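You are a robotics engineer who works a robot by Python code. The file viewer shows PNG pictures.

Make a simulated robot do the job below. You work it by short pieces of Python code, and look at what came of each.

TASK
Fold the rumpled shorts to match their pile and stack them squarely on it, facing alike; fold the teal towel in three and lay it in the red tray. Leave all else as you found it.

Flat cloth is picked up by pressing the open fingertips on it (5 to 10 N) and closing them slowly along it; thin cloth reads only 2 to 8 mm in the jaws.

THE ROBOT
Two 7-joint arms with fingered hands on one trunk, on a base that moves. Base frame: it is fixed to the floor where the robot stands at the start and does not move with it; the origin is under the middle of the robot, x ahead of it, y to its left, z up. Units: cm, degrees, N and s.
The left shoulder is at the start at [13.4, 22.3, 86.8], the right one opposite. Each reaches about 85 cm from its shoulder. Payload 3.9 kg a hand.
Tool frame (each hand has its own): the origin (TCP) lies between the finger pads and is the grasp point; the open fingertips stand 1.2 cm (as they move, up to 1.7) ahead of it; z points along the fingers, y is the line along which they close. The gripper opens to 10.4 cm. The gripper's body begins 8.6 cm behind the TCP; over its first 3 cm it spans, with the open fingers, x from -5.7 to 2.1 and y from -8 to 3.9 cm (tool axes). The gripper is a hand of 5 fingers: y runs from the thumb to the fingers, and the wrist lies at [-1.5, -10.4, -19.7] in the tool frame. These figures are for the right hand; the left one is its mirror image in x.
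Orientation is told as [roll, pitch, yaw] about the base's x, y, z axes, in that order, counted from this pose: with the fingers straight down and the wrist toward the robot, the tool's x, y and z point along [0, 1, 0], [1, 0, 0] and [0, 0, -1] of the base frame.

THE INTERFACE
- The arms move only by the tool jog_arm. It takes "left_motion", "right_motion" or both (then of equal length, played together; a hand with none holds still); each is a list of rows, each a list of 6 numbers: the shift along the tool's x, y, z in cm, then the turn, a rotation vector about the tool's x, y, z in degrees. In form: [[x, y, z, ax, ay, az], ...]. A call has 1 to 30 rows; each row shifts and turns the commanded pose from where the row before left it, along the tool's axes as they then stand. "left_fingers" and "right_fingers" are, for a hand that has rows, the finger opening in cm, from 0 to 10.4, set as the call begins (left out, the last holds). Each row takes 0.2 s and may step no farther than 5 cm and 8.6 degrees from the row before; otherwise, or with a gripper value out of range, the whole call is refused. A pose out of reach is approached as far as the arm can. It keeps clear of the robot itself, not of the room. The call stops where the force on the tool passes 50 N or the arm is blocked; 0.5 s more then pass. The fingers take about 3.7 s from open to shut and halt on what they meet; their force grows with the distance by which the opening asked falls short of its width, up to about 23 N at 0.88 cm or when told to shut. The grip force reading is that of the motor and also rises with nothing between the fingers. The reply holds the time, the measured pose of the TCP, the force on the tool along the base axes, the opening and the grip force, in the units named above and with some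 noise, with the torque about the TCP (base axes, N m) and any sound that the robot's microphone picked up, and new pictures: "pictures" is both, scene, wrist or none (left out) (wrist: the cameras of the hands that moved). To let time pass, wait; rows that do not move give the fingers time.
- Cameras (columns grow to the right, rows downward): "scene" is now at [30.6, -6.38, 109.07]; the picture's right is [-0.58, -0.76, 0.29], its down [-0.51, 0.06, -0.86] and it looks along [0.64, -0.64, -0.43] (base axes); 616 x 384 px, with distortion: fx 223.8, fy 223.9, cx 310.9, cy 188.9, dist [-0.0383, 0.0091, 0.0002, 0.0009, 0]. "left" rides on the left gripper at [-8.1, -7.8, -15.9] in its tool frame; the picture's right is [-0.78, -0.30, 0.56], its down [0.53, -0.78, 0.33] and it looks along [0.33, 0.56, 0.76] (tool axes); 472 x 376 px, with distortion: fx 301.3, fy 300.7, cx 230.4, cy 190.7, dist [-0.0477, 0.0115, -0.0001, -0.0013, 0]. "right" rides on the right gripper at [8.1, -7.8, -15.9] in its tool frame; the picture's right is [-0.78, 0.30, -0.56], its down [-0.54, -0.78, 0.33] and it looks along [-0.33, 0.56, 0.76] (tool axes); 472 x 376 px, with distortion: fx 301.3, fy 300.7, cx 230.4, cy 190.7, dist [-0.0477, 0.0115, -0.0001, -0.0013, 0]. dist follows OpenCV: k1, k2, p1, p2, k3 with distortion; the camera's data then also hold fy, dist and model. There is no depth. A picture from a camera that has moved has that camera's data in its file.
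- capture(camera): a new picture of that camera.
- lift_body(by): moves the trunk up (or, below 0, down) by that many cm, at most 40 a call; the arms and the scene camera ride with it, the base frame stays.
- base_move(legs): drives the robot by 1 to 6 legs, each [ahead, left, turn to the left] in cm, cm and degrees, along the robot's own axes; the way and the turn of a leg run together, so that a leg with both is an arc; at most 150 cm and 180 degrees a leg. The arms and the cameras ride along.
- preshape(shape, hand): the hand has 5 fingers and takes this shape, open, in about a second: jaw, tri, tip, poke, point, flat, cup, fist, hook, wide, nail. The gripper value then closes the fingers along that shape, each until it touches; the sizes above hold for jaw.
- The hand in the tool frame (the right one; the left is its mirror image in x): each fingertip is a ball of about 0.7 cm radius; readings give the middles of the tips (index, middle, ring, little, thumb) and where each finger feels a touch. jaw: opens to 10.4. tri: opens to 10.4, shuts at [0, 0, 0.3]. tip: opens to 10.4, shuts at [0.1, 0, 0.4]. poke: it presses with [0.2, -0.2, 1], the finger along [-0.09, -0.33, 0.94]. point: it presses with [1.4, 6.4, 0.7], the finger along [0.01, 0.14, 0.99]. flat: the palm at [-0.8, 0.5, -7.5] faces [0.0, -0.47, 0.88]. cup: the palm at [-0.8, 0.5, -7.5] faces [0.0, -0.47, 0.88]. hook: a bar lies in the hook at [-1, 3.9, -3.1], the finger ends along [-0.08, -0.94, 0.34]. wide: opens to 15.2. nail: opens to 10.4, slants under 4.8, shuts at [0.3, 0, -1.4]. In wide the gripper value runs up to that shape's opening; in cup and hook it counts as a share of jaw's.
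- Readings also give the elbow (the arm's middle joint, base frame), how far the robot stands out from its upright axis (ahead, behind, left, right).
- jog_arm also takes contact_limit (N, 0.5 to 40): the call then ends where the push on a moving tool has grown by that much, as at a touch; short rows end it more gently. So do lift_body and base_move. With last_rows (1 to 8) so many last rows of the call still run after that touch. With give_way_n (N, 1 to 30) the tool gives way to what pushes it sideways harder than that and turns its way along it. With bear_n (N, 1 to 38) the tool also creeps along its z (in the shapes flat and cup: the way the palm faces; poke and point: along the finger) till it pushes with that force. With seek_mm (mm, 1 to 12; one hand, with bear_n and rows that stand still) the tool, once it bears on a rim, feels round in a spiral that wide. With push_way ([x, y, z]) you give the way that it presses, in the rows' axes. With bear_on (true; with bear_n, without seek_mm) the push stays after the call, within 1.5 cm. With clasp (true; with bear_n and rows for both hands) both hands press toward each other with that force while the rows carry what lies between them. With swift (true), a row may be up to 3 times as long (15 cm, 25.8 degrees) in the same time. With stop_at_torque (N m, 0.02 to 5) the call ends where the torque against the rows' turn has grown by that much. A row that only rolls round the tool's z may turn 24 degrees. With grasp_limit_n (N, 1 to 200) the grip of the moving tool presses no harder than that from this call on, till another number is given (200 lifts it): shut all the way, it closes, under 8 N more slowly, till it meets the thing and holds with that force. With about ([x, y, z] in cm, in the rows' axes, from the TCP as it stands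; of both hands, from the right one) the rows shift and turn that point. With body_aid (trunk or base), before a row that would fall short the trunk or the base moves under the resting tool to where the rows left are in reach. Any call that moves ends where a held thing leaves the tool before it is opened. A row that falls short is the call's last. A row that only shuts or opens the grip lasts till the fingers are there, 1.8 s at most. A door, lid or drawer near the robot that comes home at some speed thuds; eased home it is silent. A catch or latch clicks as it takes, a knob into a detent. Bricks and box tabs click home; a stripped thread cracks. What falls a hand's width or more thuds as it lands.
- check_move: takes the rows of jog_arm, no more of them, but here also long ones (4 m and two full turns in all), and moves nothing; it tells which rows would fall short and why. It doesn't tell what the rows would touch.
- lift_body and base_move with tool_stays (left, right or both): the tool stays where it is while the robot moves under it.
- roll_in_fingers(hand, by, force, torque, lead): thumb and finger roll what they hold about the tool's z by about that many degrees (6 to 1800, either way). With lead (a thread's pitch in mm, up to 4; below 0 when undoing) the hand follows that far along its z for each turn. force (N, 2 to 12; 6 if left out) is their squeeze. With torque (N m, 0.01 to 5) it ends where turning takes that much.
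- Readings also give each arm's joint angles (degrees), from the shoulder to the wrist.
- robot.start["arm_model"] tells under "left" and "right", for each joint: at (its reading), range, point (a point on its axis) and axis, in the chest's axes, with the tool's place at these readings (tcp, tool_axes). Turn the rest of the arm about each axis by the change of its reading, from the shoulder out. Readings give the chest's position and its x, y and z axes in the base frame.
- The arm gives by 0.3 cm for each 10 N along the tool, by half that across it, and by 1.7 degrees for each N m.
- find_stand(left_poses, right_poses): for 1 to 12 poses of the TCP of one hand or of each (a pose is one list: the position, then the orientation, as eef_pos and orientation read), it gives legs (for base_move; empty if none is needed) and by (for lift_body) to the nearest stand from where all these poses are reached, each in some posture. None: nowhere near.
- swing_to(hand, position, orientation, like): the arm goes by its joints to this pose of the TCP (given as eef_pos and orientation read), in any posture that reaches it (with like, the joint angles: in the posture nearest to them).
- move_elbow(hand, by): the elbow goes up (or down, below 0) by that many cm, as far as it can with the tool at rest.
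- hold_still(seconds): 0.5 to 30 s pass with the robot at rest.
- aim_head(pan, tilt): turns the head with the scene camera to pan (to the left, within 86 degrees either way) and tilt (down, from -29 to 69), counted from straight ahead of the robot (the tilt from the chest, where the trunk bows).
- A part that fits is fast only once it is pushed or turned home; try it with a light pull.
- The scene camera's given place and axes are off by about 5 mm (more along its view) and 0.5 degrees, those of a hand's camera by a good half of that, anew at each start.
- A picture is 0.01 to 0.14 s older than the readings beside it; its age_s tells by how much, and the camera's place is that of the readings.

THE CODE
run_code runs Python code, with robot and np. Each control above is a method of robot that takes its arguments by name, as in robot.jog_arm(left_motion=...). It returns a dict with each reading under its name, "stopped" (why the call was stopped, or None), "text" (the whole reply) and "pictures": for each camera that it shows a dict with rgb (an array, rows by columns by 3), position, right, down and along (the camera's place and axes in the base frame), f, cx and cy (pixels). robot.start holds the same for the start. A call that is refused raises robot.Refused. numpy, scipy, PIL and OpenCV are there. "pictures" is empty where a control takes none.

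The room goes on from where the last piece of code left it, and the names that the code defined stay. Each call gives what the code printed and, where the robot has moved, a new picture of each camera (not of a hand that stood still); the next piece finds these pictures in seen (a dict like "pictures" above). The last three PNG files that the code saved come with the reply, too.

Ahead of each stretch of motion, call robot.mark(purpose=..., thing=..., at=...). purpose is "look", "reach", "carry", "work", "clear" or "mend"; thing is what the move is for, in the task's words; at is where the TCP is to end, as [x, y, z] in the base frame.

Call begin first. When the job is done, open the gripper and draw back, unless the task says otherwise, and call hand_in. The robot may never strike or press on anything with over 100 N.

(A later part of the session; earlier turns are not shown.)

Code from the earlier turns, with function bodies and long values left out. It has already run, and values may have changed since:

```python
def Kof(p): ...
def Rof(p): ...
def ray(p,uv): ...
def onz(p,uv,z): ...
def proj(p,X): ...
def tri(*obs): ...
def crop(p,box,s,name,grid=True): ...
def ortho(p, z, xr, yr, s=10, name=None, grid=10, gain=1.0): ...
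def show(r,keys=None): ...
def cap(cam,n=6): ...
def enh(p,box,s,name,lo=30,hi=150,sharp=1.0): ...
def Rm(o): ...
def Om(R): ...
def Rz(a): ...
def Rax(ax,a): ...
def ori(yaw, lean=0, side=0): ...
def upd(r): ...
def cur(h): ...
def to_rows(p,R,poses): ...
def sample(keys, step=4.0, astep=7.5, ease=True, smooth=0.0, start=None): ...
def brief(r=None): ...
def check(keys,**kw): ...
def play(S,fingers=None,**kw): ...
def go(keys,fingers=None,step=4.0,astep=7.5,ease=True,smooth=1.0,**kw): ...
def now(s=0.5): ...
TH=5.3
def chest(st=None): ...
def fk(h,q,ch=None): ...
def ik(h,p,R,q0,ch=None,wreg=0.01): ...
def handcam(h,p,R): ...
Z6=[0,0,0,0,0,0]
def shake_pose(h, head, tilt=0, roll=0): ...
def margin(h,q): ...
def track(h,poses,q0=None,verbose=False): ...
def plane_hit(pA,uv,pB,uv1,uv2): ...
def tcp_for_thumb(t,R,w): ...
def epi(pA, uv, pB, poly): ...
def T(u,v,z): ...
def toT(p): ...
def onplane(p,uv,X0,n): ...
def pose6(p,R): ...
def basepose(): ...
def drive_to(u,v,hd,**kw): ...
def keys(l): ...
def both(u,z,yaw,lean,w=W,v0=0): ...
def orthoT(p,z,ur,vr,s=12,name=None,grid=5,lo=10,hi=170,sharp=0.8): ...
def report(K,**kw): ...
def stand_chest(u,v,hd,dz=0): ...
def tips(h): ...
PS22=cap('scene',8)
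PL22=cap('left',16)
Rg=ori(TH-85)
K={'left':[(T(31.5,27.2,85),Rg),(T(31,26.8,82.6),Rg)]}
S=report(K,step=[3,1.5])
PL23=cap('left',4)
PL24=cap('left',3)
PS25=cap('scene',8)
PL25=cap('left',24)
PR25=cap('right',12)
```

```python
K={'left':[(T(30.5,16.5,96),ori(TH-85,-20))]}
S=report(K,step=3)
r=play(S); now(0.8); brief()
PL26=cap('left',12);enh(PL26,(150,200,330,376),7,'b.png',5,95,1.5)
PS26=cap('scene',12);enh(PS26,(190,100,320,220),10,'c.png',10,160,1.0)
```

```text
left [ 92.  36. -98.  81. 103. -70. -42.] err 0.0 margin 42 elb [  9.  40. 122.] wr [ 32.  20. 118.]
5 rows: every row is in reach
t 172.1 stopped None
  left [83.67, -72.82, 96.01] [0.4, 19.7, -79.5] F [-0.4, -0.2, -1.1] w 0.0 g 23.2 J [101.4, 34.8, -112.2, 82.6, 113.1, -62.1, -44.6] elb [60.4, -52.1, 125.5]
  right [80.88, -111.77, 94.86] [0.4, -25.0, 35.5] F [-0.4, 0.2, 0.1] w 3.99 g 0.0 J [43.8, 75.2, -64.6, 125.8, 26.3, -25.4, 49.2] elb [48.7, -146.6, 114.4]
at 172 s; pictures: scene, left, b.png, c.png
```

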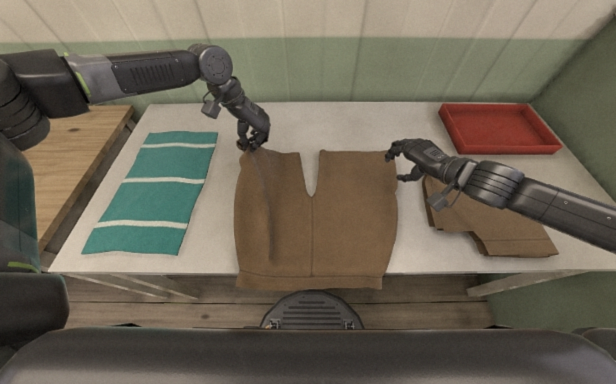

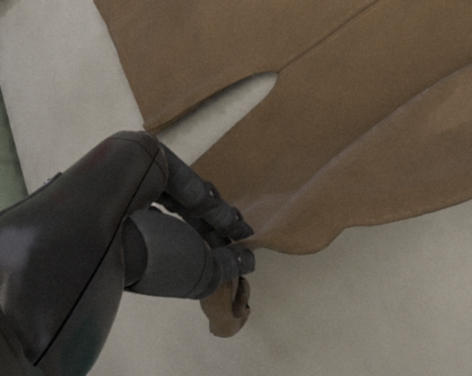

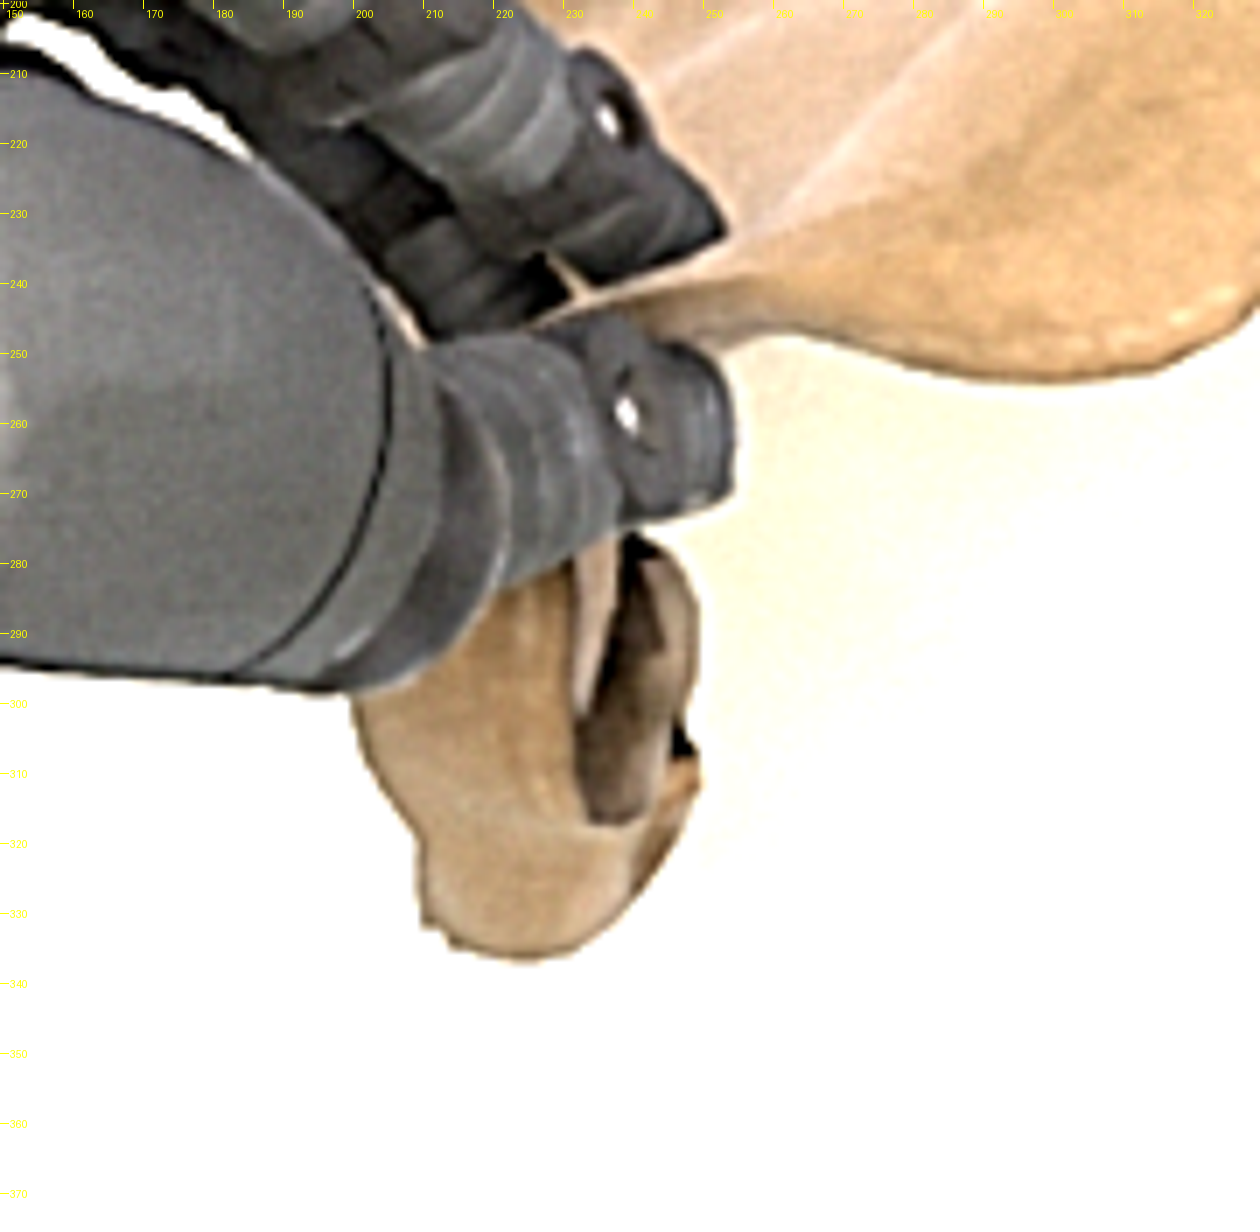

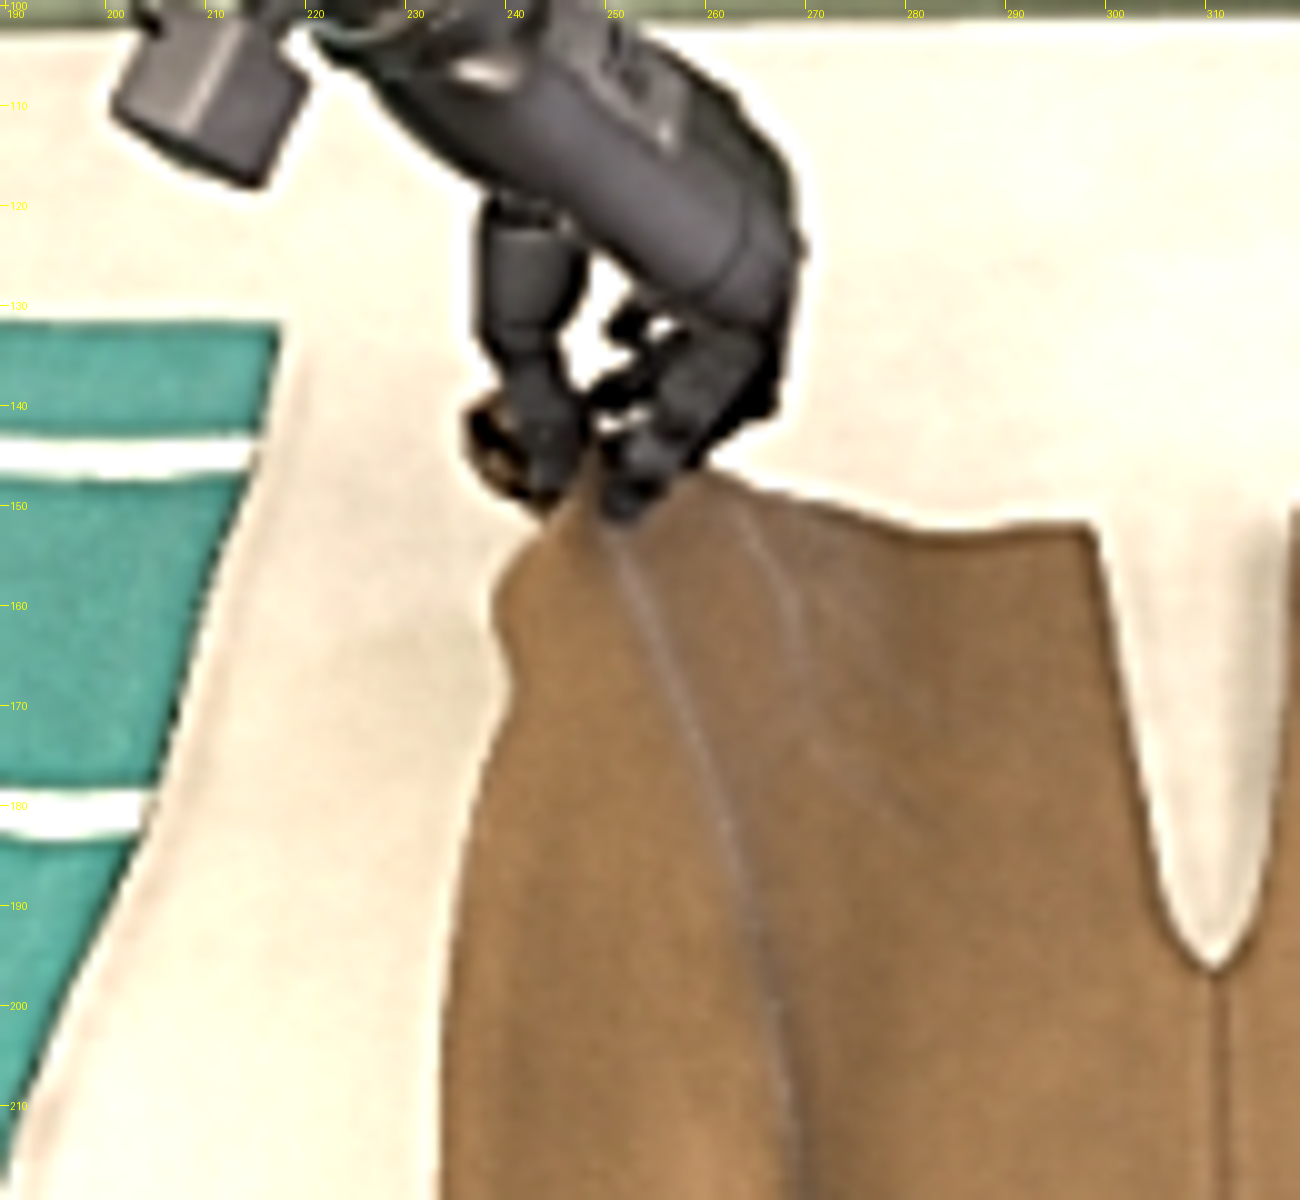

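```python
K={'left':[(T(30.5,10.5,93),ori(TH-85,-35)),(T(30.5,6,84.5),ori(TH-85,-45))]}
S=report(K,step=2.5,smooth=1)
robot.mark(purpose="work",thing="rumpled shorts (turn the cuffed hem corner face up)",at=T(30.5,6,84.5).round(1).tolist())
r=play(S); now(0.5); brief()
PL27=cap('left',8);enh(PL27,(150,150,400,376),5,'b.png',5,95,1.5)
PS27=cap('scene',12);enh(PS27,(210,110,340,230),10,'c.png',10,160,1.0)
PR27=cap('right',8);enh(PR27,(0,0,160,160),7,'a.png',10,150,1.0)
```

```text
left [  81.    2. -105.   54.   86.  -79.  -31.] err 0.0 margin 25 elb [ 14.  21. 115.] wr [ 33.  -0. 106.]
8 rows: every row is in reach
t 175.4 stopped None
  left [84.69, -83.12, 84.47] [0.0, 45.2, -80.1] F [-0.4, -0.4, -0.3] w 0.0 g 23.1 J [88.0, 0.3, -119.6, 55.5, 100.6, -71.0, -31.0] elb [67.1, -70.3, 118.6]
  right [80.88, -111.8, 94.86] [0.4, -25.0, 35.5] F [0.0, 0.0, 0.2] w 3.99 g 0.1 J [43.7, 75.1, -64.6, 125.9, 26.1, -25.6, 49.3] elb [48.7, -146.6, 114.4]
at 175 s; pictures: scene, left, b.png, c.png, a.png
```

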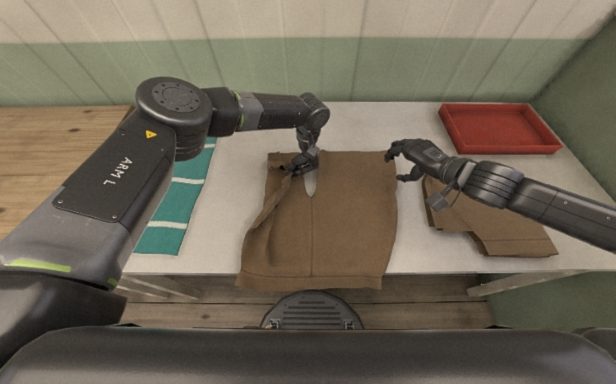

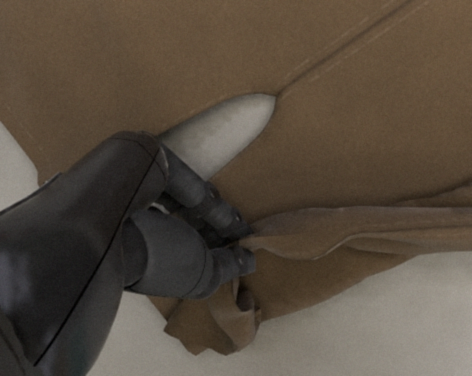

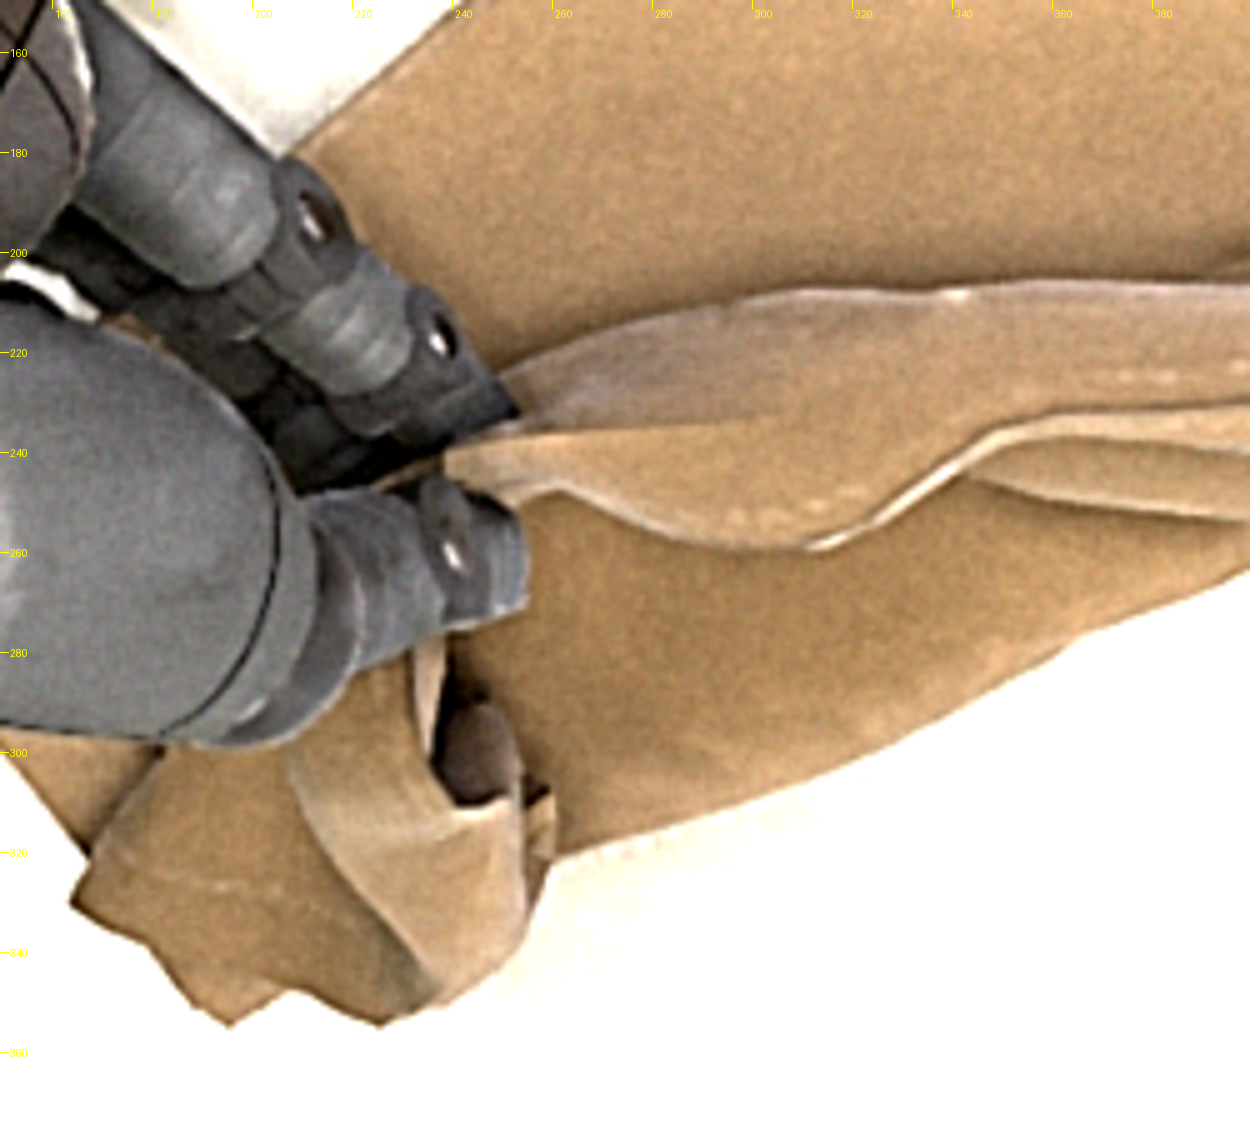

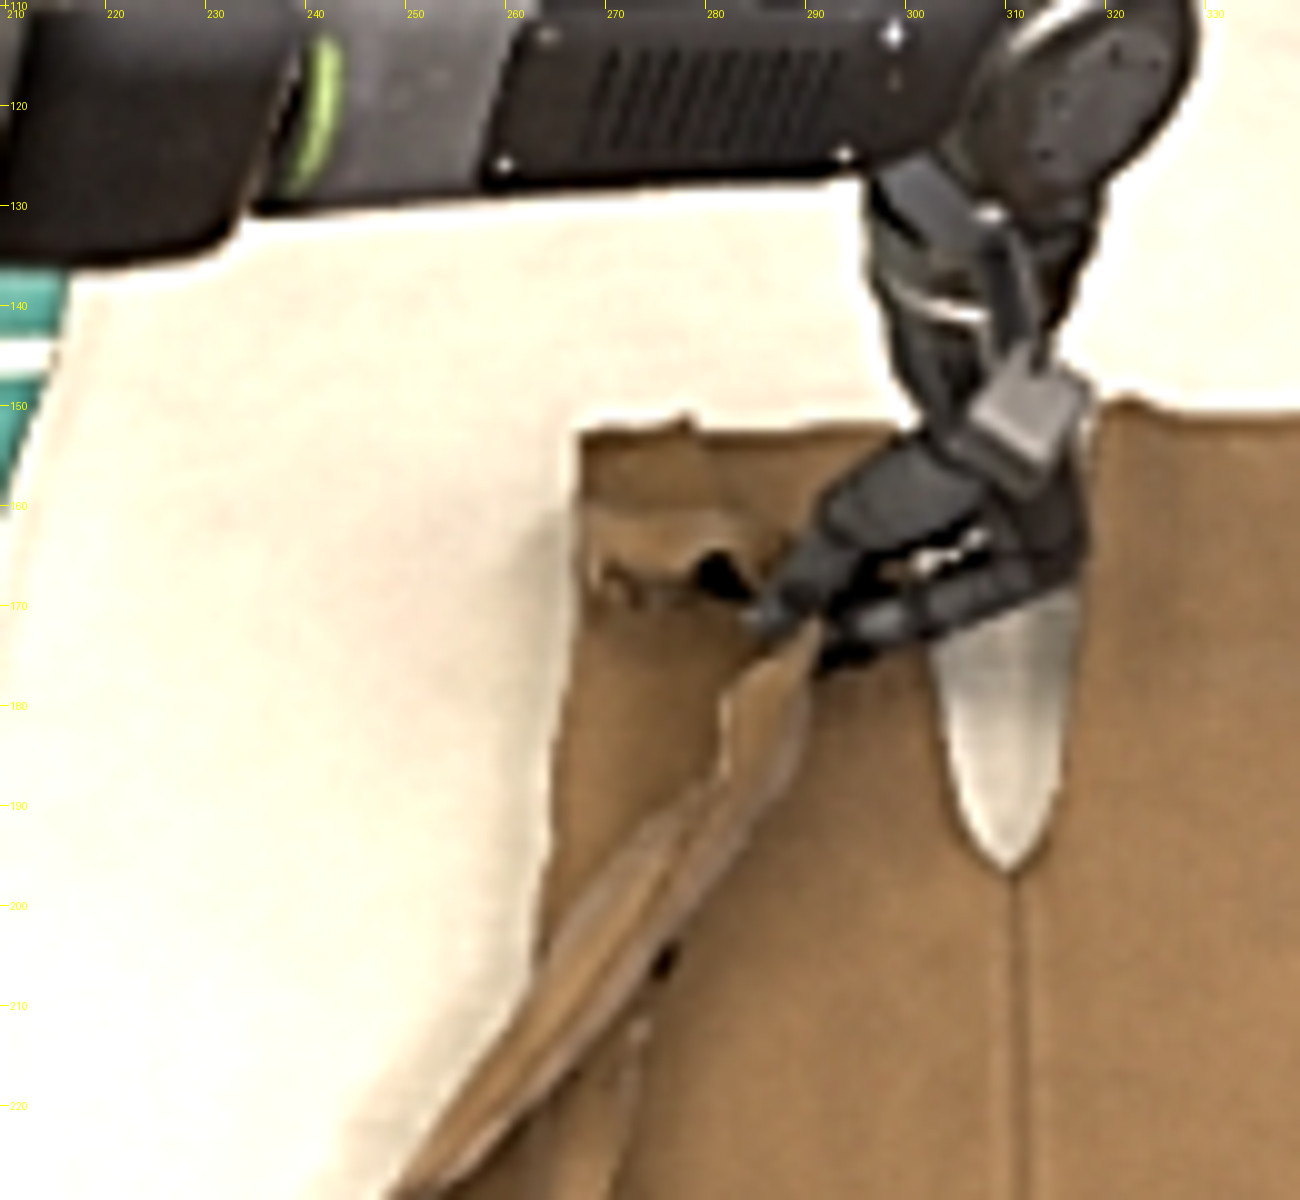

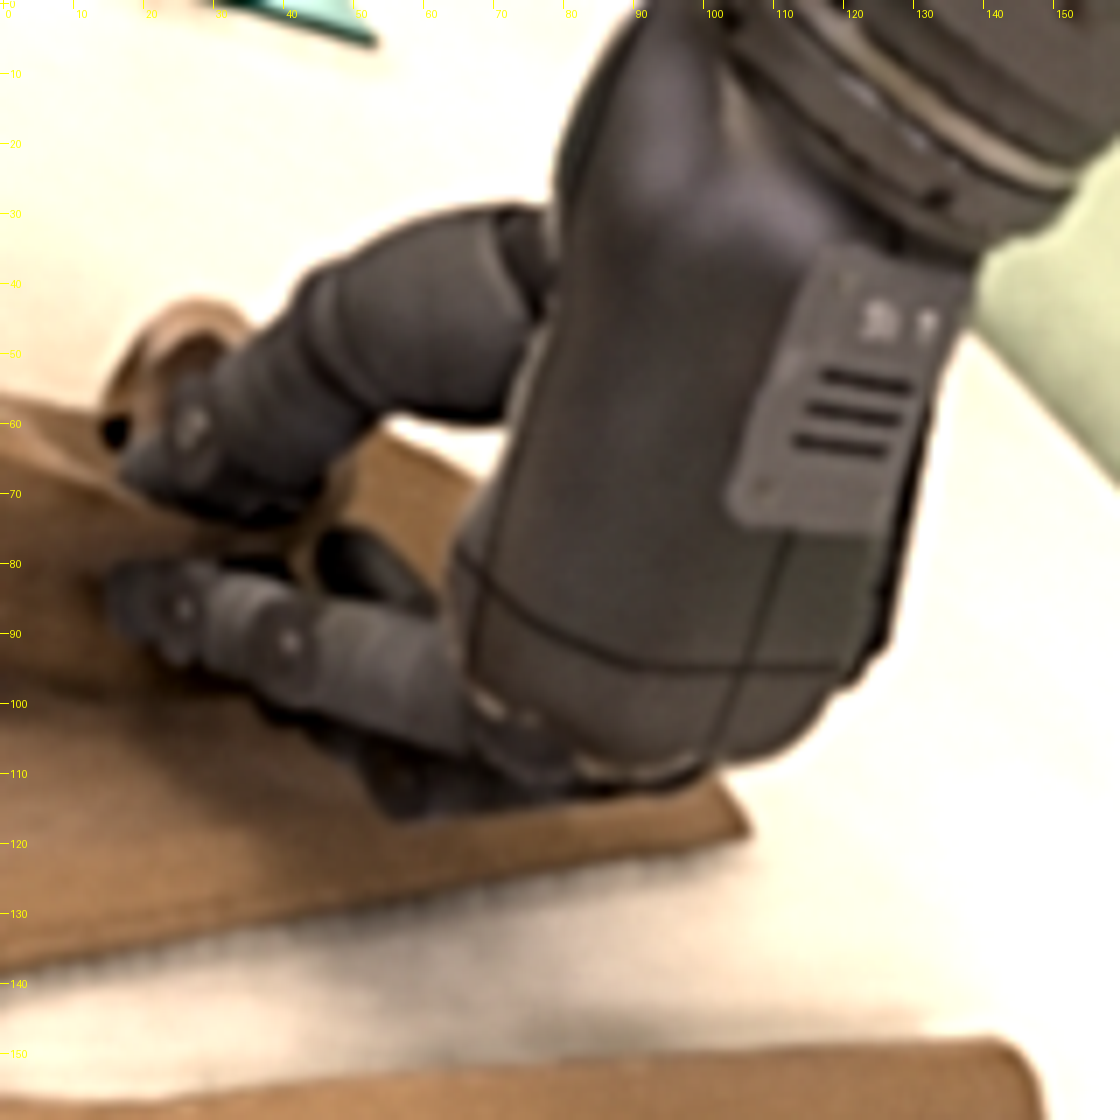

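```python
PL27=cap('left',30);enh(PL27,(195,270,275,360),14,'b.png',8,80,2.0)
PS27=cap('scene',30);enh(PS27,(255,145,300,180),26,'c.png',10,120,2.0)
for a,b in(((244,300),(281,167)),((258,310),(271,168)),((225,353),(267,153)),((164,330),(278,151)),((250,340),(268,161))):
    X,e=tri((PL27,a),(PS27,b));print(toT(X),e,proj(PR27,X))
print(toT(PL27['position']))
```

```text
[31.33  8.92 85.65] [3.1, 0.6] [[27.31 59.56]]
[33.14 12.58 82.25] [3.1, 0.7] [[17.68 64.89]]
[37.15 13.94 84.3 ] [11.0, 2.4] [[47.1  49.98]]
[41.49 11.03 81.91] [2.1, 0.5] [[79.31 81.35]]
[34.16 13.32 84.35] [5.8, 1.2] [[27.79 48.58]]
[ 22.96  -0.37 101.12]
at 175 s; pictures: b.png, c.png
```

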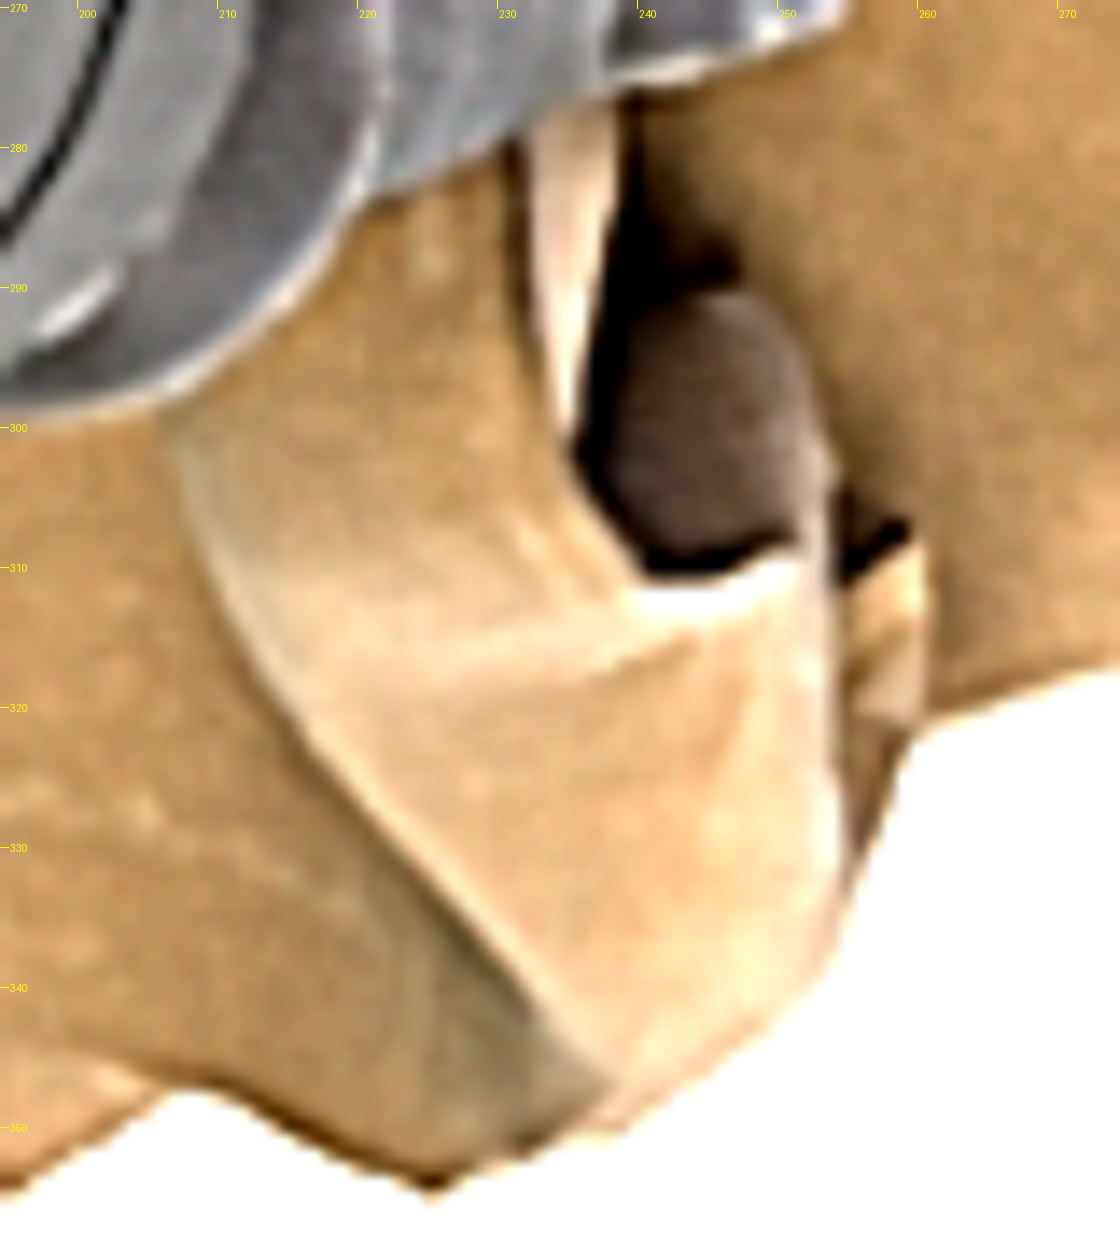

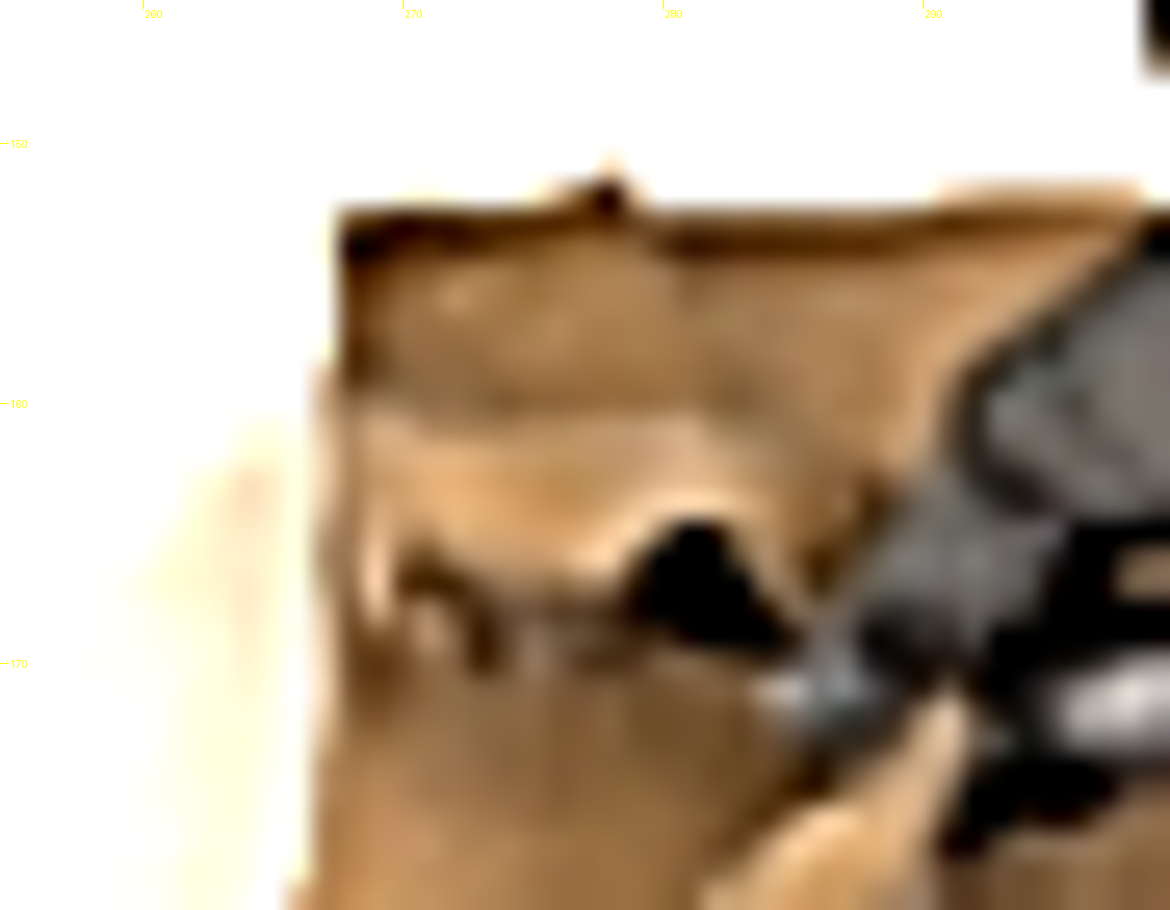

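```python
pl,Rl=cur('left')
robot.mark(purpose="reach",thing="rumpled shorts (tip of the cuffed hem corner)",at=T(35,17,90).round(1).tolist())
r=upd(robot.jog_arm(left_motion=[Z6]*3,left_fingers=3.2))
K={'left':[(pl-3.5*Rl[:,2]+[0,0,1],Rl),(T(33,11,92),ori(TH-70,-20)),(T(34,19,91),ori(TH-55,0))]}
S=report(K,step=[1.5,3,3],smooth=1)
r=play(S); now(0.5); brief()
PL28=cap('left',16);enh(PL28,(220,100,420,300),6,'b.png',5,105,1.5)
PS28=cap('scene',16);enh(PS28,(210,110,340,300),6,'c.png',10,160,1.0)
PR28=cap('right',8);enh(PR28,(0,0,160,160),7,'a.png',10,150,1.0)
```

```text
left [ 72.  48. -80.  85.  92. -50. -24.] err 0.0 margin 23 elb [  4.  45. 114.] wr [ 29.  28. 111.]
12 rows: every row is in reach
t 180.2 stopped None
  left [86.82, -69.87, 91.01] [-0.1, 0.1, -49.6] F [0.1, -0.1, 0.0] w 3.37 g 0.1 J [88.0, 47.6, -104.3, 85.4, 105.3, -38.7, -26.0] elb [55.8, -46.8, 119.5]
  right [80.86, -111.73, 94.88] [0.4, -25.0, 35.5] F [-0.2, -0.2, 0.1] w 3.99 g 0.0 J [43.7, 75.2, -64.6, 125.8, 26.2, -25.4, 49.3] elb [48.7, -146.6, 114.4]
at 180 s; pictures: scene, left, b.png, c.png, a.png
```

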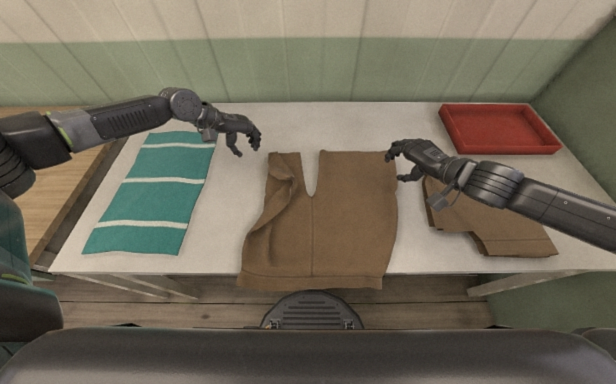

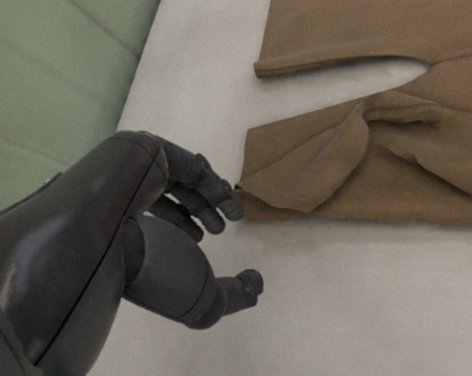

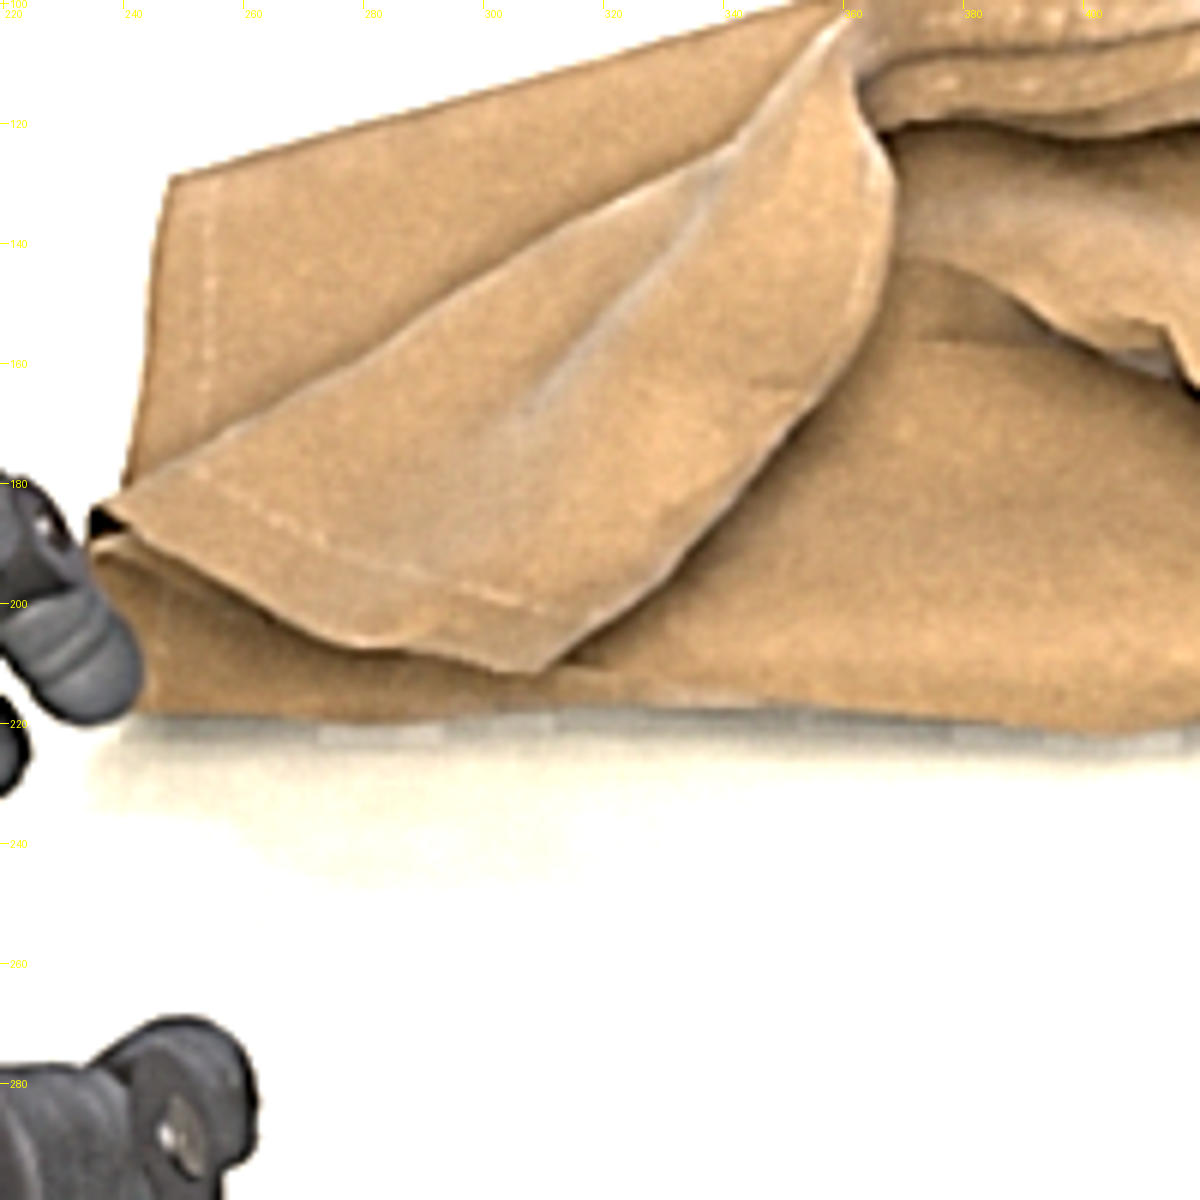

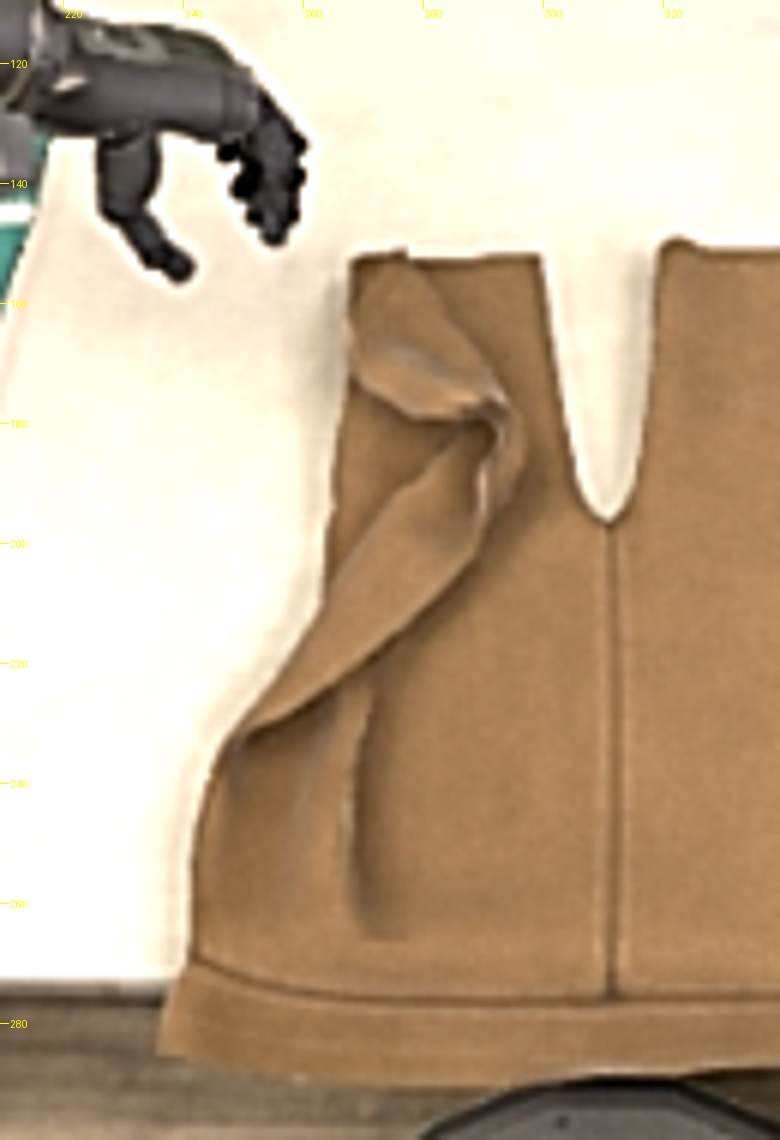

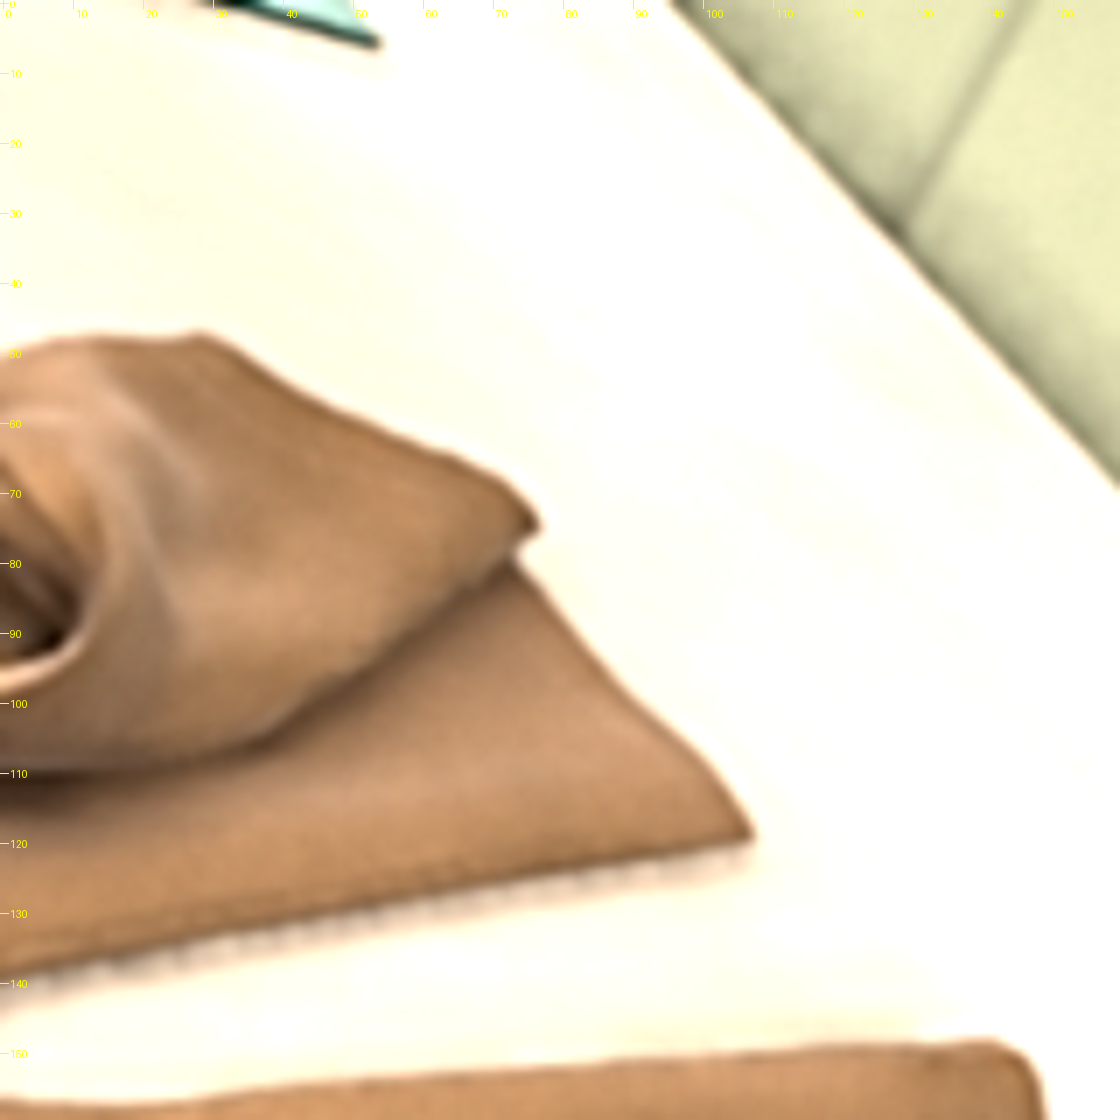

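```python
X,e=tri((PL28,(309,211)),(PR28,(28,47)));print(toT(X),e,proj(PS28,X))
X,e=tri((PL28,(236,184)),(PR28,(76,75)));print(toT(X),e,proj(PS28,X))
print(toT(epi(PL28,(357,163),PS28,[(268,171),(278,179),(288,179)])[0]),toT(epi(PL28,(335,191),PS28,[(268,171),(278,179),(288,179)])[0]))
print(toT(epi(PL28,(278,207),PR28,[(28,47),(45,57),(62,64),(72,69)])[0]))
print(toT(onz(PL28,[(245,218),(310,217),(400,221),(248,129)],80.7)))
```

```text
[33.34 14.06 83.91] [14.0, 10.6] [[266.43 164.94]]
[41.07 11.72 82.54] [0.4, 0.3] [[276.11 150.14]]
[27.69 12.3  88.02] [30.93 12.09 81.76]
[35.07 14.37 83.88]
[[40.4  14.86 80.7 ]
 [33.3  14.3  80.7 ]
 [25.84 14.17 80.7 ]
 [42.46  3.98 80.7 ]]
at 180 s; pictures: none, as the robot has not moved
```

```python
enh(PS28,(255,145,305,195),22,'c.png',20,125,2.0)
for uv in((309,211),(335,191),(357,163),(368,135),(278,207),(260,198)):
    print(uv,[(z,toT(onz(PL28,uv,z))[0][:2].round(1).tolist(),proj(PS28,onz(PL28,uv,z))[0].round(1).tolist(),proj(PR28,onz(PL28,uv,z))[0].round(0).tolist()) for z in(81.5,83,84.5)])
```

```text
(309, 211) [(81.5, [33.2, 13.9], [267.9, 169.9], [11.0, 63.0]), (83, [32.5, 14.4], [265.8, 168.6], [7.0, 50.0]), (84.5, [31.9, 14.8], [263.5, 167.2], [4.0, 37.0])]
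(335, 191) [(81.5, [31.0, 12.0], [273.2, 175.1], [1.0, 71.0]), (83, [30.5, 12.5], [270.8, 173.5], [-2.0, 57.0]), (84.5, [30.0, 13.0], [268.3, 171.9], [-6.0, 43.0])]
(357, 163) [(81.5, [29.4, 9.4], [280.8, 179.1], [-2.0, 85.0]), (83, [29.0, 10.0], [278.0, 177.4], [-6.0, 70.0]), (84.5, [28.6, 10.7], [275.2, 175.6], [-9.0, 54.0])]
(368, 135) [(81.5, [28.7, 6.7], [288.9, 180.9], [3.0, 100.0]), (83, [28.3, 7.5], [285.9, 179.1], [-0.0, 84.0]), (84.5, [28.0, 8.3], [282.6, 177.2], [-4.0, 68.0])]
(278, 207) [(81.5, [36.3, 13.7], [269.6, 162.6], [36.0, 67.0]), (83, [35.5, 14.1], [267.4, 161.5], [32.0, 55.0]), (84.5, [34.7, 14.5], [265.1, 160.5], [28.0, 43.0])]
(260, 198) [(81.5, [38.5, 12.8], [272.7, 157.6], [54.0, 73.0]), (83, [37.6, 13.3], [270.4, 156.8], [50.0, 62.0]), (84.5, [36.7, 13.8], [268.1, 156.0], [45.0, 49.0])]
at 180 s; pictures: c.png
```

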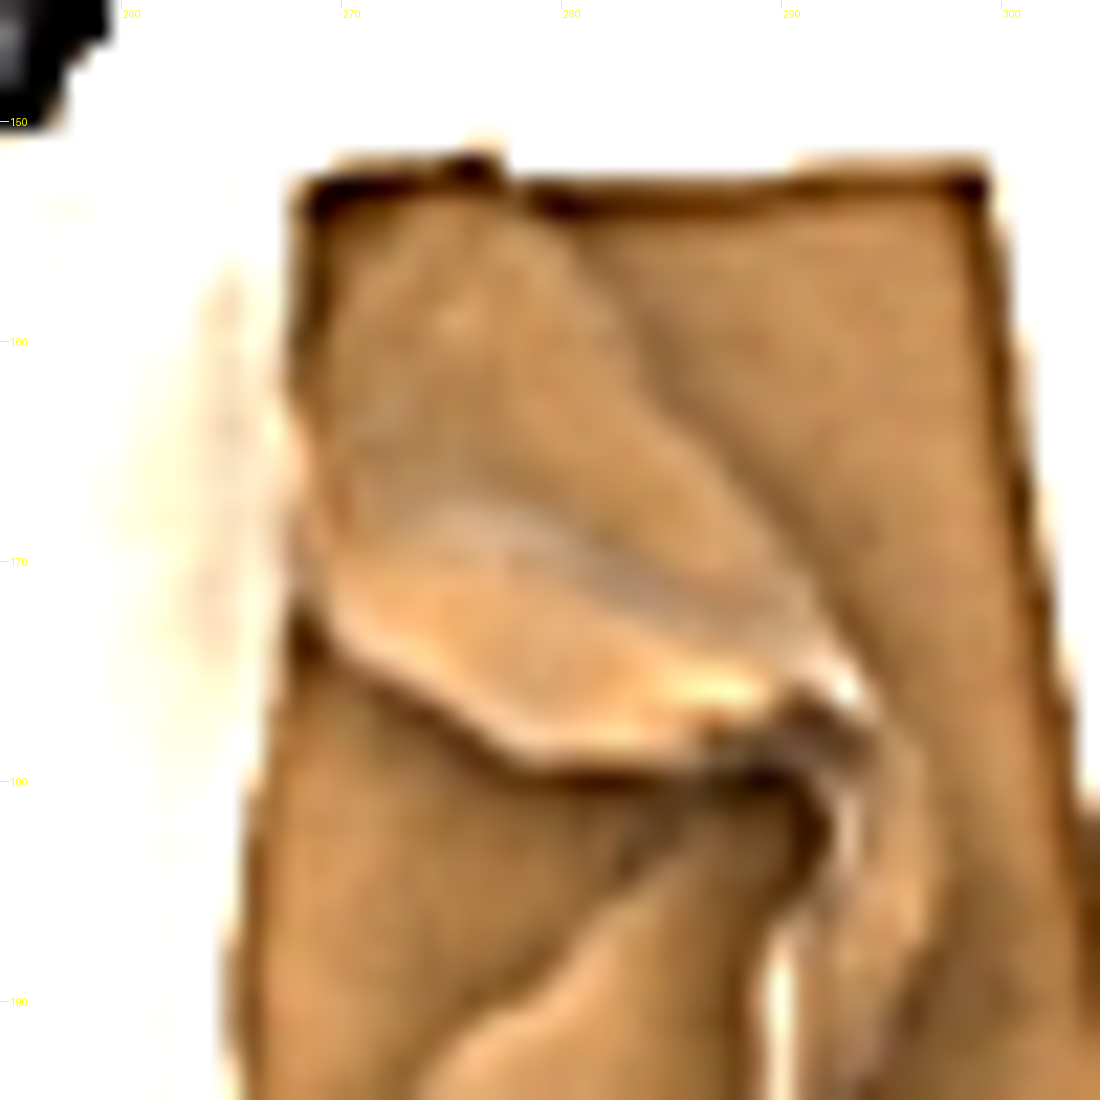

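```python
Rg=ori(TH-12)
K={'left':[(T(33.2,13.3,87),Rg),(T(33.2,12.7,82.9),Rg)]}
S=report(K,step=[3,1.3],smooth=0.7)
robot.mark(purpose="reach",thing="rumpled shorts (hem corner)",at=T(33.2,12.7,82.9).round(1).tolist())
r=play(S,fingers={'left':5.6})
PL29=cap('left',3);enh(PL29,(150,130,400,376),4,'a.png',5,105,1.5)
r=upd(robot.jog_arm(left_motion=[Z6]*11,left_fingers=0)); brief()
PL30=cap('left',3);enh(PL30,(150,130,400,376),4,'b.png',5,105,1.5)
```

```text
left [ 65.  37. -88.  93.  37. -55.  59.] err 0.0 margin 44 elb [  6.  40. 109.] wr [ 23.  16. 103.]
11 rows: every row is in reach
t 187.7 stopped None
  left [86.82, -76.39, 82.94] [0.0, -0.2, -6.5] F [0.0, -0.1, 0.1] w 0.0 g 23.1 J [80.7, 35.6, -109.8, 93.9, 39.2, -46.8, 73.7] elb [59.9, -51.8, 115.8]
  right [80.87, -111.77, 94.87] [0.4, -25.0, 35.5] F [-0.2, 0.0, 0.1] w 3.99 g 0.0 J [43.6, 75.1, -64.6, 125.7, 26.0, -25.3, 49.3] elb [48.7, -146.6, 114.4]
at 188 s; pictures: scene, left, a.png, b.png
```

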